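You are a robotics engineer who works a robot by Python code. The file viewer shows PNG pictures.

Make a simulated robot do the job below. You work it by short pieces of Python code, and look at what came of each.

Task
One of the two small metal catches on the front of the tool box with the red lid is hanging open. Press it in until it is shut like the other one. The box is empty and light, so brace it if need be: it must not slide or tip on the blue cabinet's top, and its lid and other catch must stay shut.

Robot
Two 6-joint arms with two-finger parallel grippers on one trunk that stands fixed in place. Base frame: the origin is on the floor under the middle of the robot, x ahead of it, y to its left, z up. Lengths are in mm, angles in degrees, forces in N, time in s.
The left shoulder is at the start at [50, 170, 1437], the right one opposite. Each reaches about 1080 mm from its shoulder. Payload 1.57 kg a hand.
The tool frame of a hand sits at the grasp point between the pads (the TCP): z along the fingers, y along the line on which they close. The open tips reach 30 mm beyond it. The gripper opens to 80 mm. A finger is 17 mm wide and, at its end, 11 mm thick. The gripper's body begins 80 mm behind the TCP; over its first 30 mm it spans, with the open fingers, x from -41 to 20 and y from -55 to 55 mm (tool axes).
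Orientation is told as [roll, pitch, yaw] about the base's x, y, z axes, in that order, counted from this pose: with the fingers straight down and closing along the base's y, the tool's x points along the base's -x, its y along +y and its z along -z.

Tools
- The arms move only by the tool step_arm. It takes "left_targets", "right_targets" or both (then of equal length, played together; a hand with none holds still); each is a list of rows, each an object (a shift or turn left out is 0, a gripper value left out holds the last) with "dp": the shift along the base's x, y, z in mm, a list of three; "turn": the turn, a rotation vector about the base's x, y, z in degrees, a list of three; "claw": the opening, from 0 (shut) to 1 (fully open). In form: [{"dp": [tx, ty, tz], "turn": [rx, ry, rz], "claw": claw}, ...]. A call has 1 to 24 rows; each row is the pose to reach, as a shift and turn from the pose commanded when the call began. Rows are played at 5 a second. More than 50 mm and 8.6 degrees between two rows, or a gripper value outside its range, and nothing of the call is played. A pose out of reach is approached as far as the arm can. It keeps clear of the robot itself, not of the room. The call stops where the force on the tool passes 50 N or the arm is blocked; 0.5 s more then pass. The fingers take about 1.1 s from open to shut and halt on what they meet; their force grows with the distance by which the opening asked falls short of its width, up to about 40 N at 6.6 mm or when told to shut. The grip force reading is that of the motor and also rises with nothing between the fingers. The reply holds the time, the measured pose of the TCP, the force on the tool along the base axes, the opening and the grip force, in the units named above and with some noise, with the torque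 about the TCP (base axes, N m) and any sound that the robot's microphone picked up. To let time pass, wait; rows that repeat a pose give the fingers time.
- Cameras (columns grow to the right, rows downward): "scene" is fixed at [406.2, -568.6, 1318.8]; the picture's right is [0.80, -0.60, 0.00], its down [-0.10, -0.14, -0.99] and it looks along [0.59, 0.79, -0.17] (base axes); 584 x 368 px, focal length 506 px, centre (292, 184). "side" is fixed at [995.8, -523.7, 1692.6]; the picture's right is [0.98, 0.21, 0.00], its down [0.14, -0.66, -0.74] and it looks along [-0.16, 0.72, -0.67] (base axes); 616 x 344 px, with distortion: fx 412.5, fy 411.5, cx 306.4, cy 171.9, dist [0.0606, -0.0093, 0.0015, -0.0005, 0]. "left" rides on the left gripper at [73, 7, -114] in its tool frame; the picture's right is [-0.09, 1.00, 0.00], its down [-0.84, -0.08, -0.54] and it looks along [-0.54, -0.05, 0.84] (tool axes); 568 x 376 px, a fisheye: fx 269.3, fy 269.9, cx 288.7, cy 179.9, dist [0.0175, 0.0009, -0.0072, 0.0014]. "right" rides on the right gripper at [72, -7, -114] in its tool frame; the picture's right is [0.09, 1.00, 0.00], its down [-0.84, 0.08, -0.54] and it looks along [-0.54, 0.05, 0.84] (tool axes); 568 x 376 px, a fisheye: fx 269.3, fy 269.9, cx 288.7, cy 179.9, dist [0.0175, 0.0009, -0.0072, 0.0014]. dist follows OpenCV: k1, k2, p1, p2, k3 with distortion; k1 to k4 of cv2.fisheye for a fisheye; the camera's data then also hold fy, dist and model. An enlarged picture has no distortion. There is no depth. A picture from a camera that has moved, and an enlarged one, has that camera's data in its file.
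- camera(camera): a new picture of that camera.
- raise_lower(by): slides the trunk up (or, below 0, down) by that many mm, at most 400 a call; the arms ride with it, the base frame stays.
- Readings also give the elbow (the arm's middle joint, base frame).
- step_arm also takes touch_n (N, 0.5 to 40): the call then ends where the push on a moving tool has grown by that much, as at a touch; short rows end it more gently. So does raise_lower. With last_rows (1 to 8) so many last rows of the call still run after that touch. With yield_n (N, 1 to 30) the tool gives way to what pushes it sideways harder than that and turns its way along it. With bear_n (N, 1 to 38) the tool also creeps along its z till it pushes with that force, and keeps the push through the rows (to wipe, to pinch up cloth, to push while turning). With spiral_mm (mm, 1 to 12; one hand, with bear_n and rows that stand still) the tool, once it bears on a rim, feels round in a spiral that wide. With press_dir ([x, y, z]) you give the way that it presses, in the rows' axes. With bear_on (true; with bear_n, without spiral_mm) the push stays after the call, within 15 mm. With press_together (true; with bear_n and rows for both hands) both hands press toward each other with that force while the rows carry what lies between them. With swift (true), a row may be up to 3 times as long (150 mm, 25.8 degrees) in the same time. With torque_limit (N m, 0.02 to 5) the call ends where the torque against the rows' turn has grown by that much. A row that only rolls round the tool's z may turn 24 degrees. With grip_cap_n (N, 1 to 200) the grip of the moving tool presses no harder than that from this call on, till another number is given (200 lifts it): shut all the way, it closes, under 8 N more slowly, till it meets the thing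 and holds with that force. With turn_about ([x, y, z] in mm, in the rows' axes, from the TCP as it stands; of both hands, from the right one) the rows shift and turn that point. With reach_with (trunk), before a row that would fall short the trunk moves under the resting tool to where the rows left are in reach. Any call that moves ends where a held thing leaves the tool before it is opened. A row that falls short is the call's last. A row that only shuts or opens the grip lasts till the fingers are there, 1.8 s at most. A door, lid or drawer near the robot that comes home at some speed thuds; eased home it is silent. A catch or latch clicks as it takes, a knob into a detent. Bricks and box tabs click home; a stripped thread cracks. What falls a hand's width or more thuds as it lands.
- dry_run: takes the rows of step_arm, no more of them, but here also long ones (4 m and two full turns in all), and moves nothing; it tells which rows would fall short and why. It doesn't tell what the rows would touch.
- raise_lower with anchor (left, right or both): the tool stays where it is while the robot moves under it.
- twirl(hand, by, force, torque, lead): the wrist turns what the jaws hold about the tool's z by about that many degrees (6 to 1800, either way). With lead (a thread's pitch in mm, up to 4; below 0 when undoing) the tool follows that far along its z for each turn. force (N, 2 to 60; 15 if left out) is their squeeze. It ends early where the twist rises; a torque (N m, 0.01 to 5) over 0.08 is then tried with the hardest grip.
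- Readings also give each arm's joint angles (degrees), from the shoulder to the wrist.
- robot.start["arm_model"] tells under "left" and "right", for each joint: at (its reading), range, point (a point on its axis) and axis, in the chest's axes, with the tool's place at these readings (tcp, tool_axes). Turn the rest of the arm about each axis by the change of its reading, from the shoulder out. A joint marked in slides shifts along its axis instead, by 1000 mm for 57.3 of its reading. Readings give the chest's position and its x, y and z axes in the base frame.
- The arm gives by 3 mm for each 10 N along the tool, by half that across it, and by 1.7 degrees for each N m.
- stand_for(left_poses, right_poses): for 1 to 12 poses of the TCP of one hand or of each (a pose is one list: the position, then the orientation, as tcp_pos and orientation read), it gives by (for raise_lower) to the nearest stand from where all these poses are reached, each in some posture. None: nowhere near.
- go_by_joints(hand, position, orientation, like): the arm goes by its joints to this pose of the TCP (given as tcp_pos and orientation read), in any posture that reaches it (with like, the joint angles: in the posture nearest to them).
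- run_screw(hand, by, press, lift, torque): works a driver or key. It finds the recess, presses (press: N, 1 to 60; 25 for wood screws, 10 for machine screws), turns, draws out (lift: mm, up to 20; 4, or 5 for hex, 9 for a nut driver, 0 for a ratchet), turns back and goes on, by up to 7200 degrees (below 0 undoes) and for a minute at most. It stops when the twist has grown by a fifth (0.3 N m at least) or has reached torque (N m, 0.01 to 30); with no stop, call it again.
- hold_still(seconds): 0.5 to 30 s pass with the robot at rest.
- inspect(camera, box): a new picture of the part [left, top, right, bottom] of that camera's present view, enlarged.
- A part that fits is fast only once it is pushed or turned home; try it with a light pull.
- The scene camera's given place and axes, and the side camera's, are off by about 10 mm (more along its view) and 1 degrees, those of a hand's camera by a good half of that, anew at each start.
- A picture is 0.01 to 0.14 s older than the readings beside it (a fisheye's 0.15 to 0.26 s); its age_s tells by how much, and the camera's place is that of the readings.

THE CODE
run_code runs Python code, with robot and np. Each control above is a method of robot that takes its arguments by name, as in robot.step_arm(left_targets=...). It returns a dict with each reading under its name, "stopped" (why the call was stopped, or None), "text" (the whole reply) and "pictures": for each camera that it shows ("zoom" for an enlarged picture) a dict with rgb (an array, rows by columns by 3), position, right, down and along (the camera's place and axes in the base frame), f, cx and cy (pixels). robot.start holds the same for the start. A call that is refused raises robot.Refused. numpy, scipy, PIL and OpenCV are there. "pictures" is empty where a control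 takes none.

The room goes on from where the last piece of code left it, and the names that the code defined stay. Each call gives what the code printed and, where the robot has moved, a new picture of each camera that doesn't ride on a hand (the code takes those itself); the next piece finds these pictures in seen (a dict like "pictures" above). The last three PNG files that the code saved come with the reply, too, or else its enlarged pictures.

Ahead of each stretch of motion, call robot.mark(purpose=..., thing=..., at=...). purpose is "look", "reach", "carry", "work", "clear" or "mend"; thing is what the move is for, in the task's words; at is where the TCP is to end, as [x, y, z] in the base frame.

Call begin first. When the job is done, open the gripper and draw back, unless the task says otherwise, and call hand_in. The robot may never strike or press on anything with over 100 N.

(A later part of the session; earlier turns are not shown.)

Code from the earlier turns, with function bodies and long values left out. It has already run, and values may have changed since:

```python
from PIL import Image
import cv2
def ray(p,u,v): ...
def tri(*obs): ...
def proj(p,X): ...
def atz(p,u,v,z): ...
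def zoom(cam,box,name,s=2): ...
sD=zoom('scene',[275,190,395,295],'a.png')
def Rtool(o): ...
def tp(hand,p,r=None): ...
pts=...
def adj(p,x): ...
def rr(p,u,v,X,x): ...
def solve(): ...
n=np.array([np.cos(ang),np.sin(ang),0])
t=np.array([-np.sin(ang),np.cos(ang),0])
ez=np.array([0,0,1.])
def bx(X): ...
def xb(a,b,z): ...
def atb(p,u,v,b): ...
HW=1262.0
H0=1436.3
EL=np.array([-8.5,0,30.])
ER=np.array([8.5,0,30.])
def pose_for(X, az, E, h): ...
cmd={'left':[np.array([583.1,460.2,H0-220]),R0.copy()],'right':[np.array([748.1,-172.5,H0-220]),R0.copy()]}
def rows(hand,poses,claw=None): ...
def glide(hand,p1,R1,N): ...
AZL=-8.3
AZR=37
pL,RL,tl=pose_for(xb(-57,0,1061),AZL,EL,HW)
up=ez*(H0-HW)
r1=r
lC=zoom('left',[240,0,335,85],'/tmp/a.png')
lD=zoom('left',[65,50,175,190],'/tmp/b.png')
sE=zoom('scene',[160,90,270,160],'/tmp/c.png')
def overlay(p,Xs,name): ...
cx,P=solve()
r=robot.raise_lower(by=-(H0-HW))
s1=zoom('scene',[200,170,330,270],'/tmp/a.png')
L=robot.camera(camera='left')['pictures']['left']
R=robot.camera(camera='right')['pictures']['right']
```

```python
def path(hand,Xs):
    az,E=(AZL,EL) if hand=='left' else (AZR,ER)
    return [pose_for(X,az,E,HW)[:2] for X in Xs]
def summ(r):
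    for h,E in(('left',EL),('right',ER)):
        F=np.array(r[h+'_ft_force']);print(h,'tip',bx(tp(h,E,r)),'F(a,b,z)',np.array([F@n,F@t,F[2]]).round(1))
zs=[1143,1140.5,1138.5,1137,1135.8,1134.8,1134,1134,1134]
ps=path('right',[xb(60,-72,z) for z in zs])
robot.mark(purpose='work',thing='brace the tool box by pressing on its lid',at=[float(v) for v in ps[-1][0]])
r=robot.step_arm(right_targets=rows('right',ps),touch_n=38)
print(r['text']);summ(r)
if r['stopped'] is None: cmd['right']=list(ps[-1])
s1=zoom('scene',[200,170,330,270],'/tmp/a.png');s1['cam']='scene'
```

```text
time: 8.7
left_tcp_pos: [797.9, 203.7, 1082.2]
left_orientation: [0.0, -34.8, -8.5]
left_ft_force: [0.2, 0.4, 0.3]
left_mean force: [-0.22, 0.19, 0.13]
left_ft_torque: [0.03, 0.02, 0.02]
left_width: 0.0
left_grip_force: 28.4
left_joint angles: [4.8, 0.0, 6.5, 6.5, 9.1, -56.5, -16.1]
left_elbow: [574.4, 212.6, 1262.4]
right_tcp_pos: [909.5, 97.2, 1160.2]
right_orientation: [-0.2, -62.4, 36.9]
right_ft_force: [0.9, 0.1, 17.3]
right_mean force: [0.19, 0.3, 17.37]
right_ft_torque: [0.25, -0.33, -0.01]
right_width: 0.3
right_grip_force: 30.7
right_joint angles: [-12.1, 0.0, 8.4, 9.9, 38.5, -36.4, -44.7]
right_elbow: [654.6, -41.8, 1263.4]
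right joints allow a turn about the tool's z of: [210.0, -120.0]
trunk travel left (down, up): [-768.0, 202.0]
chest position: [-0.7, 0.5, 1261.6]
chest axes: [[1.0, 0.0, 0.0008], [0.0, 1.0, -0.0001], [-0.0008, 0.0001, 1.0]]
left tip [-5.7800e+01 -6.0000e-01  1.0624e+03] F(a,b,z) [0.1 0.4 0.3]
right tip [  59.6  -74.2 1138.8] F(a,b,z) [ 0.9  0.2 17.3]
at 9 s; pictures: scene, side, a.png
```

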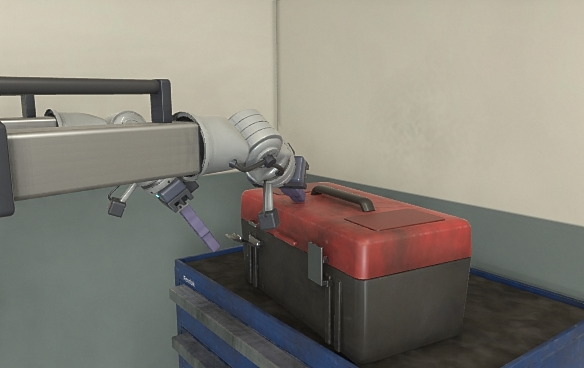

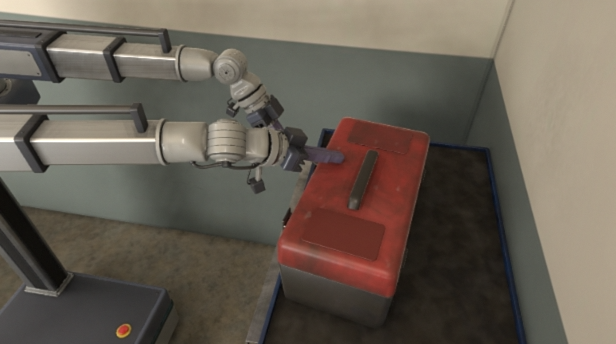

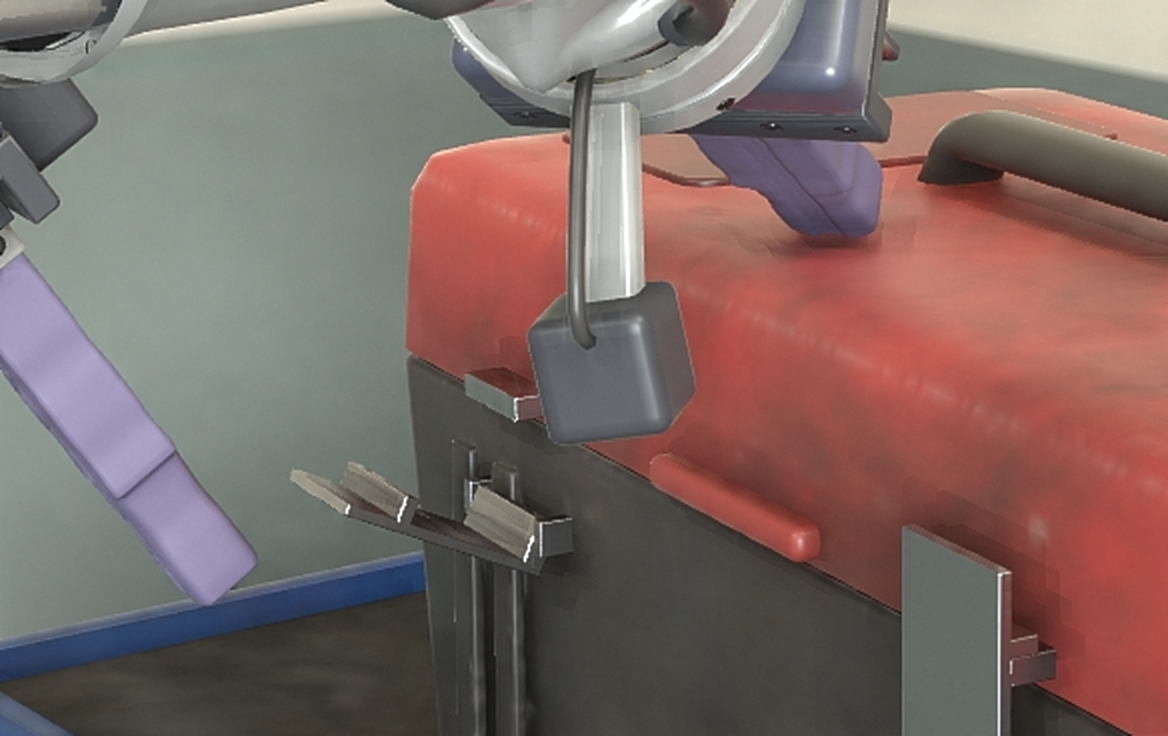

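```python
Hh=np.array([10.7,1059.7]);BL=2.5
def onplate(th,s):
    c,si=np.cos(np.radians(th)),np.sin(np.radians(th))
    return Hh+np.array([-10.5*c-s*si,-10.5*si+s*c])
def edge(th,d=11):
    e=onplate(th,51.5-d)
    for _ in range(3):
        tl=pose_for(xb(e[0],BL,e[1]),AZL,EL,HW)[2]
        if th>tl: e=onplate(th,51.5)+d*np.array([np.sin(np.radians(tl)),-np.cos(np.radians(tl))])
    return e
DZ=-1.5
pl=path('left',[xb(-53,0.5,1060),xb(-47,1.5,1058.5),xb(-41,2.2,1057.5),xb(-36.5,BL,1057.5)])
pr=path('right',[xb(60,-72,z) for z in(1133,1132,1131.2,1130.5)])
arc=[edge(th) for th in(66,60,54,48,42,36,30,25,21,18,16,16,16)]
print(np.round(arc,1).tolist())
pa=path('left',[xb(e[0],BL,e[1]+DZ) for e in arc])
robot.mark(purpose='work',thing='swing the open catch up while bracing the tool box',at=[float(v) for v in pa[-1][0]])
r=robot.step_arm(left_targets=rows('left',pl),right_targets=rows('right',pr))
print(r['stopped']);summ(r)
if r['stopped'] is None:
    cmd['left']=list(pl[-1]);cmd['right']=list(pr[-1])
    if 22<r['right_ft_force'][2]<40 and np.linalg.norm(r['left_ft_force'])<4:
        r=robot.step_arm(left_targets=rows('left',pa),touch_n=7)
        print(r['text']);summ(r)
        if r['stopped'] is None: cmd['left']=list(pa[-1])
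s1=zoom('scene',[200,170,330,270],'/tmp/a.png');s1['cam']='scene'
s2=zoom('right',[360,0,500,110],'/tmp/b.png')
```

```text
[[-34.3, 1062.0], [-32.5, 1067.6], [-30.2, 1072.9], [-27.4, 1078.0], [-24.2, 1082.8], [-21.6, 1086.3], [-18.6, 1089.5], [-15.9, 1092.0], [-13.6, 1093.7], [-11.8, 1095.0], [-10.6, 1095.7], [-10.6, 1095.7], [-10.6, 1095.7]]
None
left tip [ -36.2    3.1 1058.6] F(a,b,z) [ 0.1 -0.1 -0.5]
right tip [  57.5  -75.8 1140.3] F(a,b,z) [ 0.4  0.8 32.5]
time: 14.0
left_tcp_pos: [841.5, 200.5, 1111.1]
left_orientation: [-0.4, -45.8, -8.1]
left_ft_force: [0.3, 0.5, -0.3]
left_mean force: [-0.24, -0.22, -0.37]
left_ft_torque: [0.02, 0.02, -0.02]
left_width: 0.0
left_grip_force: 28.5
left_joint angles: [4.9, 0.0, 6.9, 6.9, 13.6, -45.7, -18.7]
left_elbow: [586.5, 215.9, 1259.4]
right_tcp_pos: [907.3, 96.0, 1161.8]
right_orientation: [0.1, -62.2, 36.7]
right_ft_force: [0.6, 0.3, 32.0]
right_mean force: [0.05, 0.58, 31.11]
right_ft_torque: [0.44, -0.57, 0.01]
right_width: 0.3
right_grip_force: 30.3
right_joint angles: [-12.1, 0.0, 8.4, 9.9, 38.1, -36.6, -44.3]
right_elbow: [655.6, -38.7, 1261.5]
left joints allow a turn about the tool's z of: [150.0, -190.0]
trunk travel left (down, up): [-768.0, 202.0]
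chest position: [-2.9, 1.1, 1263.2]
chest axes: [[1.0, 0.0, 0.0021], [0.0, 1.0, 0.0], [-0.0021, 0.0, 1.0]]
left tip [ -10.9    2.4 1096.3] F(a,b,z) [ 0.2  0.5 -0.3]
right tip [  57.5  -75.7 1140.3] F(a,b,z) [ 0.6  0.4 32. ]
at 14 s; pictures: scene, side, a.png, b.png
```

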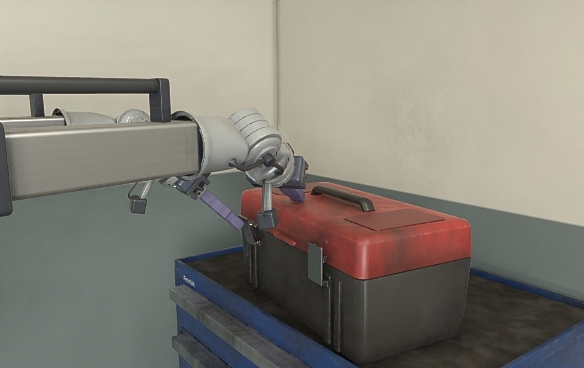

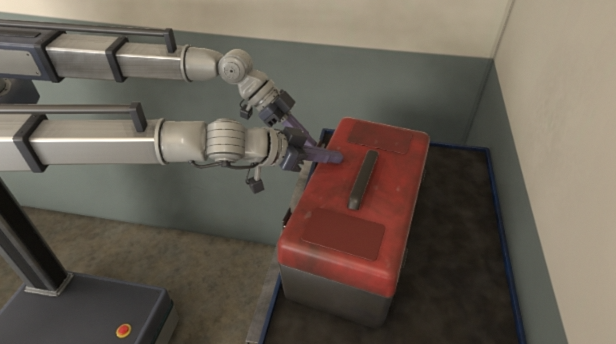

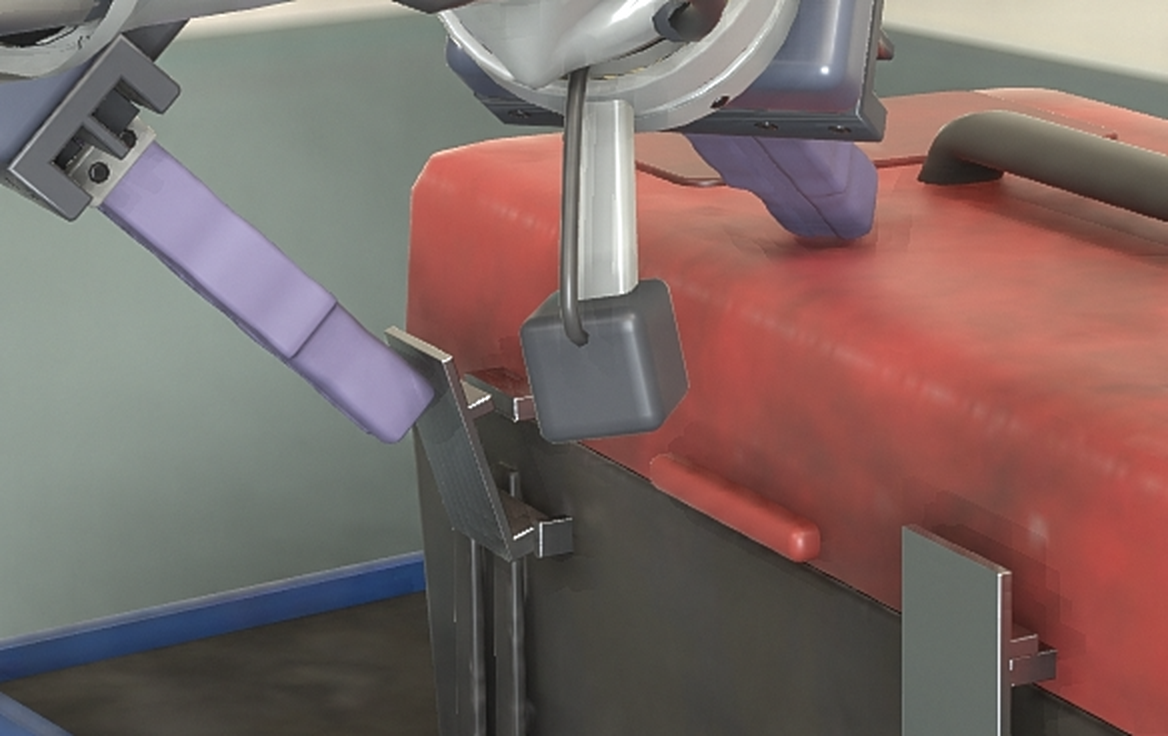

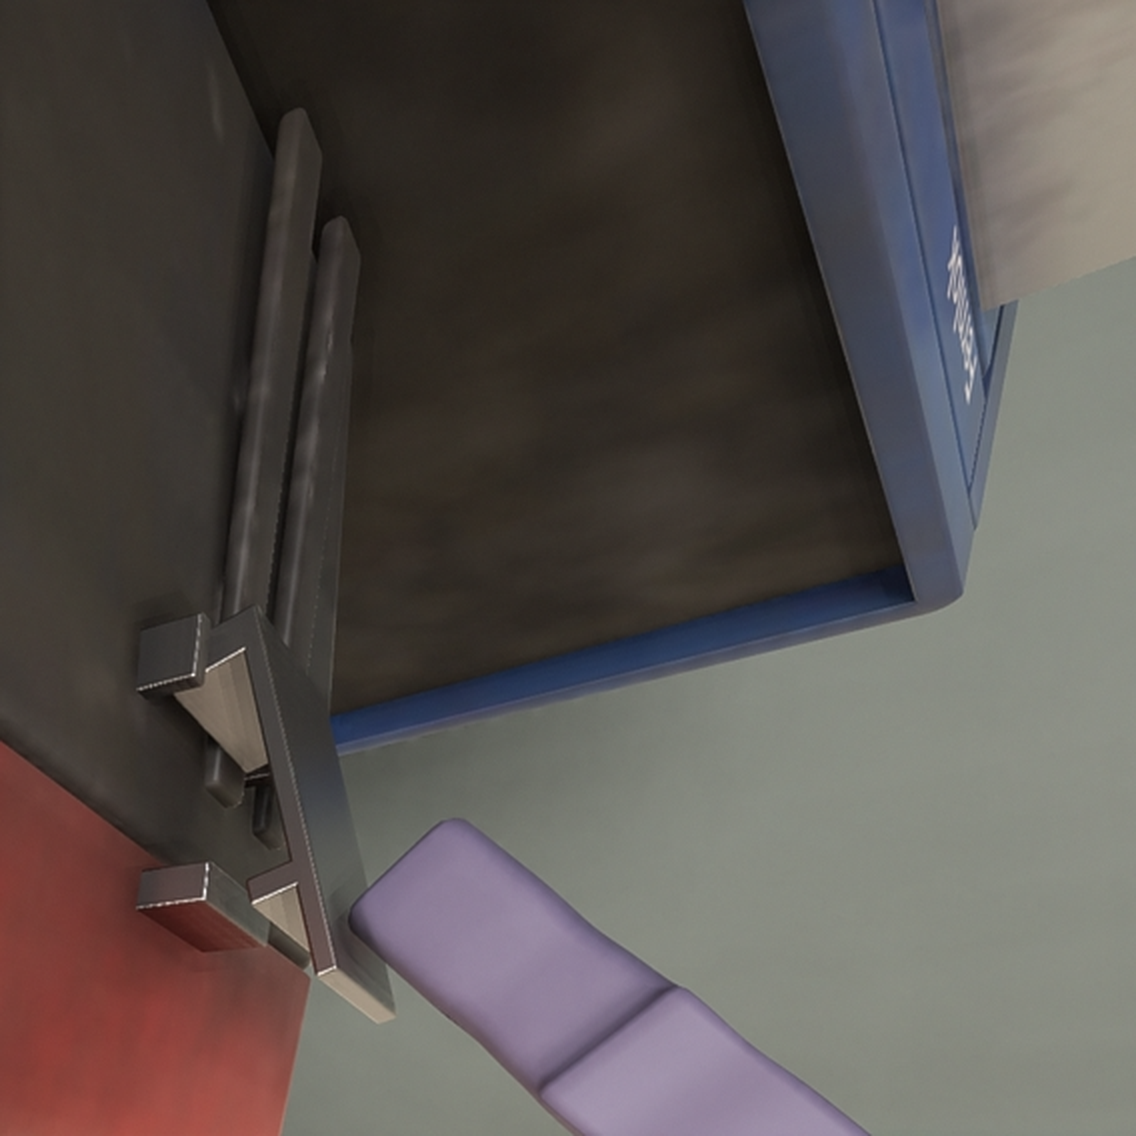

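```python
As=[-8.5,-6.5,-4.8,-3.3,-2,-0.8,0.4,1.5,2.5,3.3,3.3,3.3]
Zs=[1096.8,1097.6,1098.2,1098.6,1098.9,1099,1099,1099,1099,1099,1099,1099]
pp=path('left',[xb(a,BL,z+DZ) for a,z in zip(As,Zs)])
robot.mark(purpose='work',thing='press the open catch shut',at=[float(v) for v in pp[-1][0]])
r=robot.step_arm(left_targets=rows('left',pp),touch_n=22)
print(r['text']);summ(r)
if r['stopped'] is None: cmd['left']=list(pp[-1])
s1=zoom('scene',[200,170,330,270],'/tmp/a.png');s1['cam']='scene'
s2=zoom('right',[365,10,455,100],'/tmp/b.png')
```

```text
time: 16.6
left_tcp_pos: [854.5, 198.1, 1112.8]
left_orientation: [-0.1, -46.9, -8.4]
left_ft_force: [-3.0, 1.0, -0.3]
left_mean force: [-3.3, 0.17, -0.05]
left_ft_torque: [0.02, 0.02, -0.03]
left_width: 0.0
left_grip_force: 28.6
left_joint angles: [4.6, 0.0, 7.1, 7.1, 13.4, -44.8, -18.5]
left_elbow: [596.1, 213.7, 1263.5]
right_tcp_pos: [907.3, 96.0, 1161.8]
right_orientation: [0.1, -62.2, 36.6]
right_ft_force: [1.3, 0.9, 29.9]
right_mean force: [0.6, 0.34, 30.13]
right_ft_torque: [0.4, -0.53, -0.02]
right_width: 0.3
right_grip_force: 30.3
right_joint angles: [-12.1, 0.0, 8.4, 9.9, 38.1, -36.7, -44.2]
right_elbow: [655.6, -38.7, 1261.5]
left joints allow a turn about the tool's z of: [150.0, -190.0]
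trunk travel left (down, up): [-768.0, 202.0]
chest position: [-3.2, 1.2, 1263.2]
chest axes: [[1.0, 0.0, 0.0023], [0.0, 1.0, -0.0001], [-0.0023, 0.0001, 1.0]]
heard: click
left tip [   2.6    1.8 1098.5] F(a,b,z) [-3.1  0.6 -0.3]
right tip [  57.5  -75.7 1140.3] F(a,b,z) [ 1.2  1.1 29.9]
at 17 s; pictures: scene, side, a.png, b.png
```

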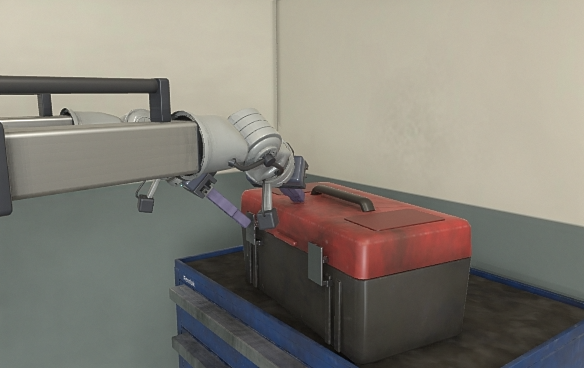

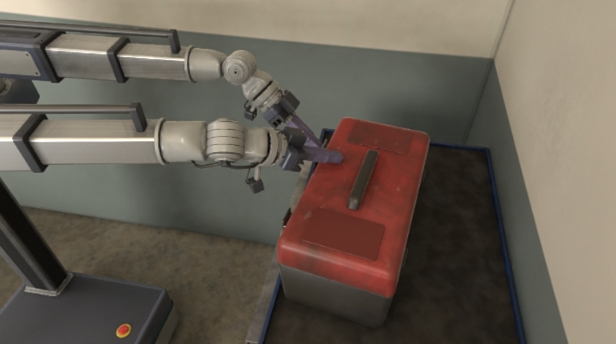

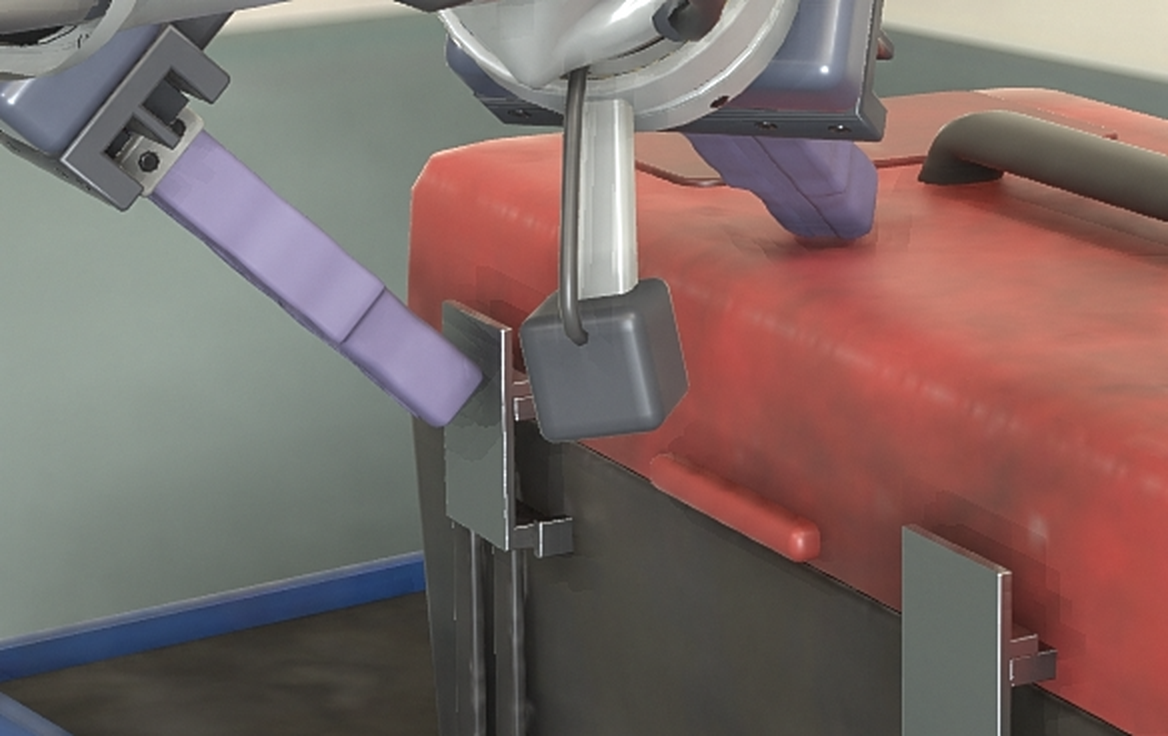

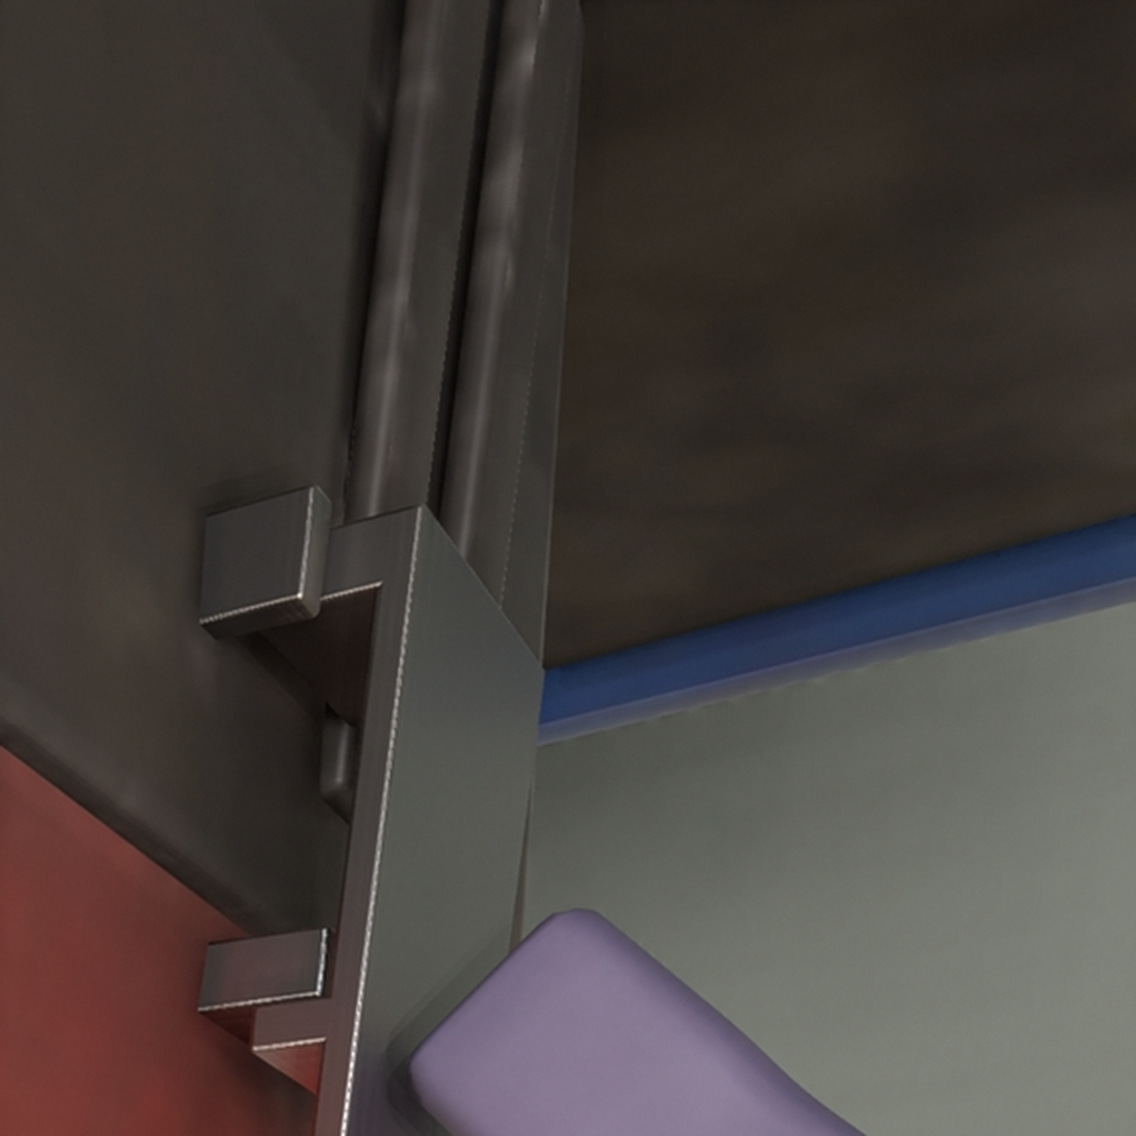

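```python
s3=zoom('scene',[235,215,335,290],'/tmp/a.png');s3['cam']='scene'
print(atb(s1,504,331,-15.4),atb(s1,507,548,-15.4))
print(atb(sD,490,406,-238.3),atb(sD,488,671,-238.3))
```

```text
[ 9.000e-01 -1.540e+01  1.111e+03] [ 4.0000e-01 -1.5400e+01  1.0575e+03]
[ 4.0000e-01 -2.3830e+02  1.1113e+03] [ 2.0000e-01 -2.3830e+02  1.0567e+03]
at 17 s; pictures: a.png
```

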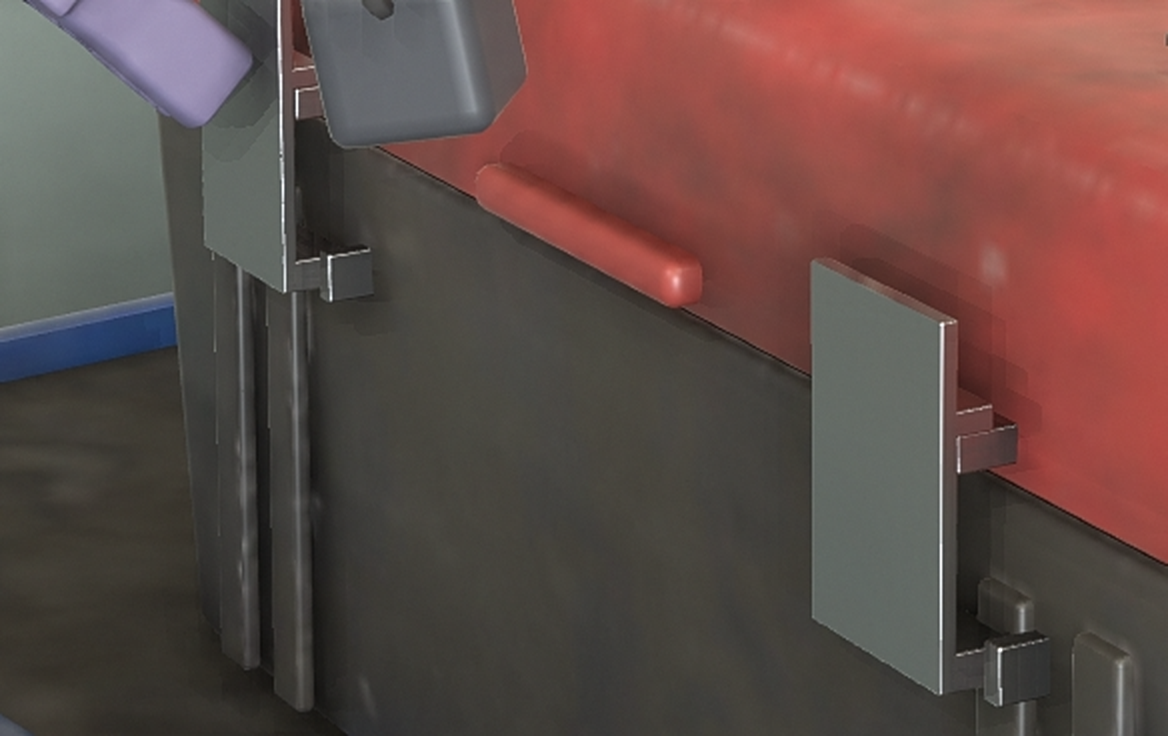

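```python
La=[(-1,BL,1097.5),(-9,BL,1097.5),(-20,3,1097.5),(-33,4,1098),(-46,6,1098),(-58,8,1099),(-68,10,1100),(-75,11,1100),(-78,12,1100)]
Ra=[(60,-72,1130.5),(60,-72,1134),(60,-72,1141),(57,-75,1150),(50,-82,1158),(41,-91,1164),(33,-99,1168),(27,-105,1170),(25,-107,1171)]
pl=path('left',[xb(*q) for q in La]);pr=path('right',[xb(*q) for q in Ra])
cl=[0,0,0,.15,.35,.55,.75,.9,1]
a=rows('left',pl,cl);b=rows('right',pr,cl)
d=robot.dry_run(left_targets=a,right_targets=b)['text'];print(d)
if 'every row' in d:
    robot.mark(purpose='clear',thing='the shut catch and the tool box',at=[float(v) for v in pl[-1][0]+ez*140])
    r=robot.step_arm(left_targets=a,right_targets=b);print(r['stopped']);summ(r)
    if r['stopped'] is None:
        r=robot.raise_lower(by=140);print(r['text'])
s4=zoom('scene',[215,205,335,305],'/tmp/a.png');s4['cam']='scene'
nS=zoom('scene',[330,230,490,368],'/tmp/b.png');nD=zoom('side',[330,105,450,335],'/tmp/c.png')
```

```text
every row is in reach
None
left tip [ -77.8   11.8 1098.4] F(a,b,z) [-0.1  0.6  0.3]
right tip [  24.8 -110.2 1170.8] F(a,b,z) [ 0.4  0.6 -0.5]
time: 21.9
left_tcp_pos: [775.7, 219.0, 1252.6]
left_orientation: [-0.2, -47.7, -8.2]
left_ft_force: [0.2, 0.8, 0.2]
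left_ft_torque: [0.02, -0.01, -0.01]
left_width: 79.6
left_grip_force: 0.0
left_joint angles: [7.4, 0.0, 4.8, 4.8, 16.8, -44.6, -22.8]
left_elbow: [515.0, 230.8, 1403.3]
right_tcp_pos: [869.1, 65.9, 1328.4]
right_orientation: [0.5, -70.6, 36.5]
right_ft_force: [-0.3, 1.1, 0.5]
right_ft_torque: [-0.02, -0.01, 0.0]
right_width: 79.8
right_grip_force: 0.0
right_joint angles: [-9.6, 0.0, 6.7, 8.3, 52.5, -33.1, -57.1]
right_elbow: [603.7, -76.2, 1403.3]
trunk travel left (down, up): [-908.0, 62.0]
chest position: [1.3, -0.1, 1401.9]
chest axes: [[1.0, 0.0, -0.0007], [0.0, 1.0, -0.0003], [0.0007, 0.0003, 1.0]]
at 22 s; pictures: scene, side, a.png, b.png, c.png
```

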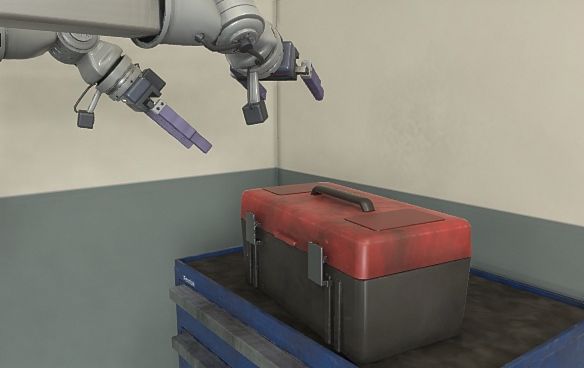

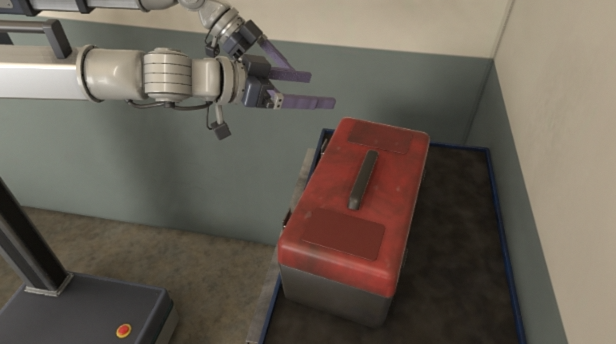

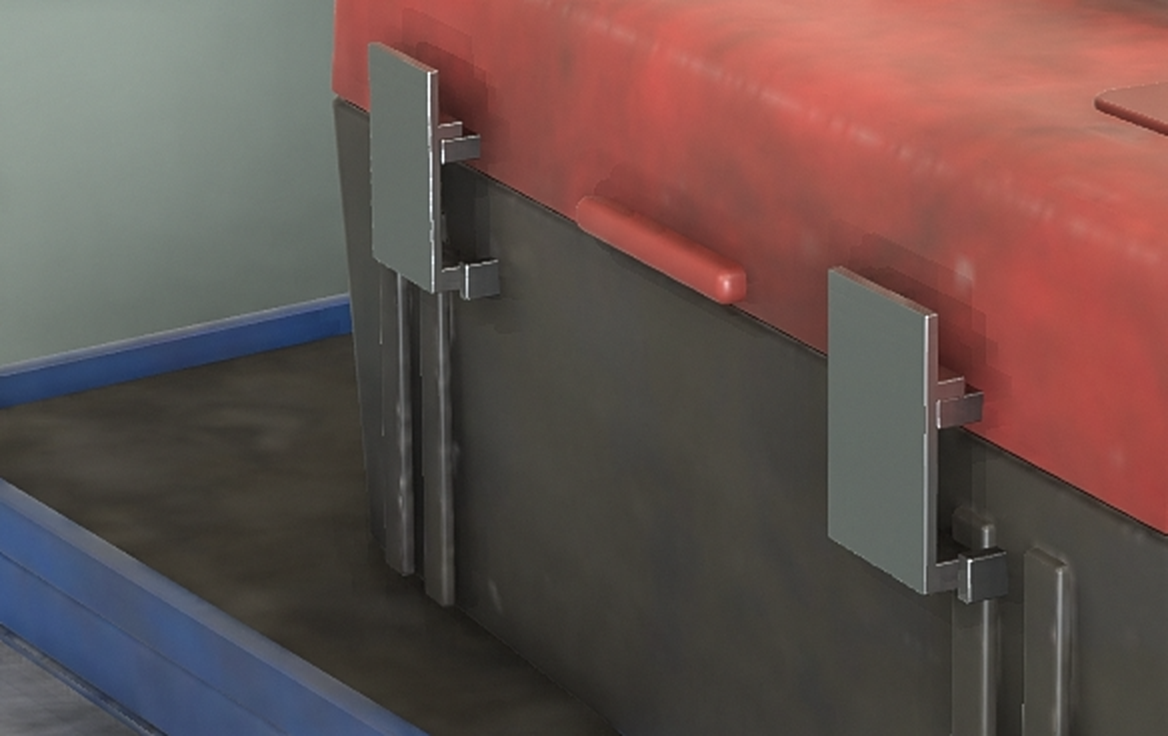

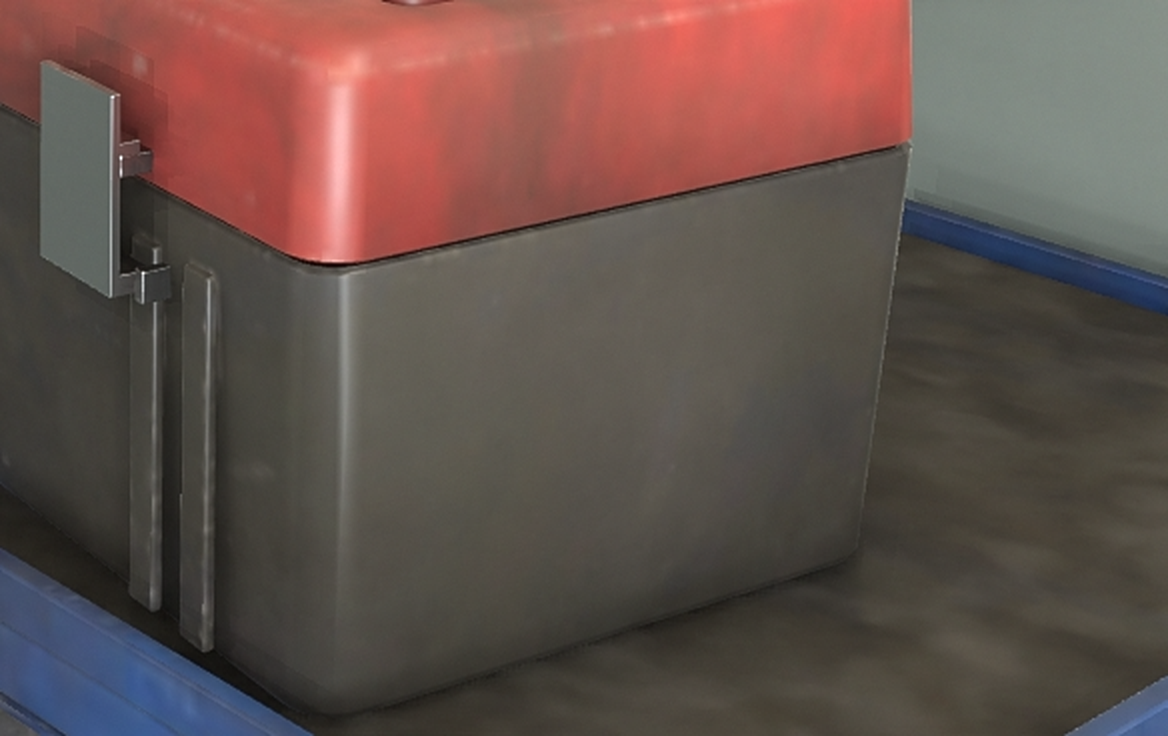

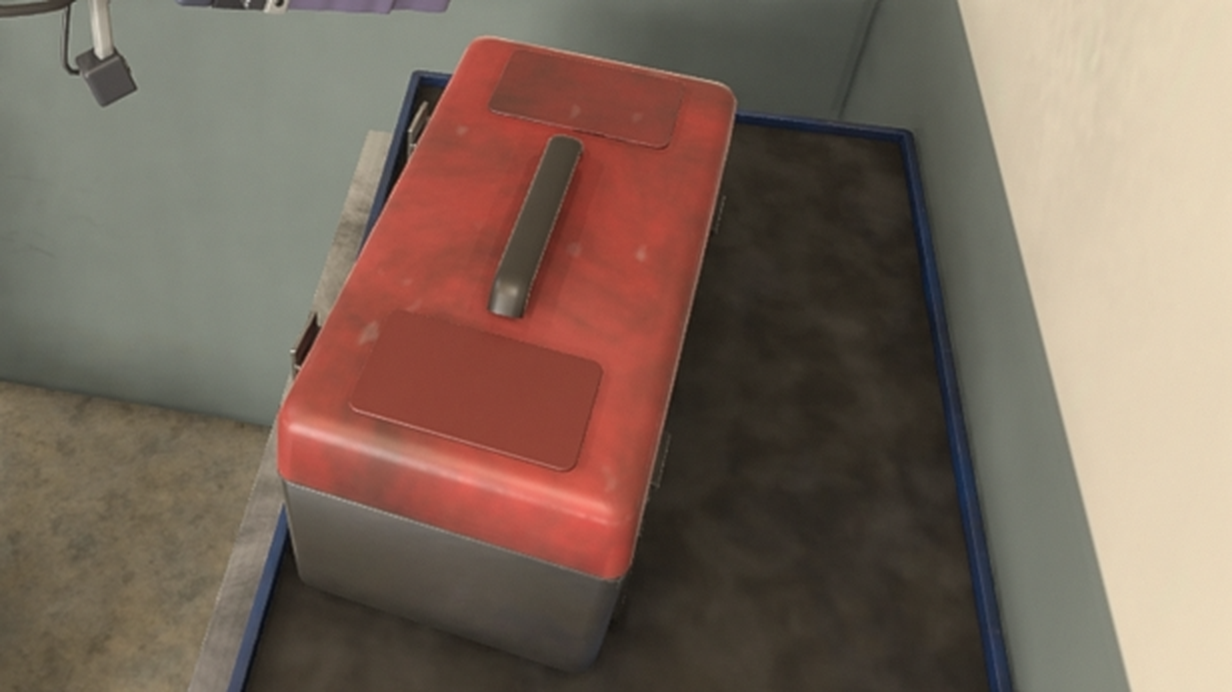

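Request:
hand_in()

```text
Handed in.
```

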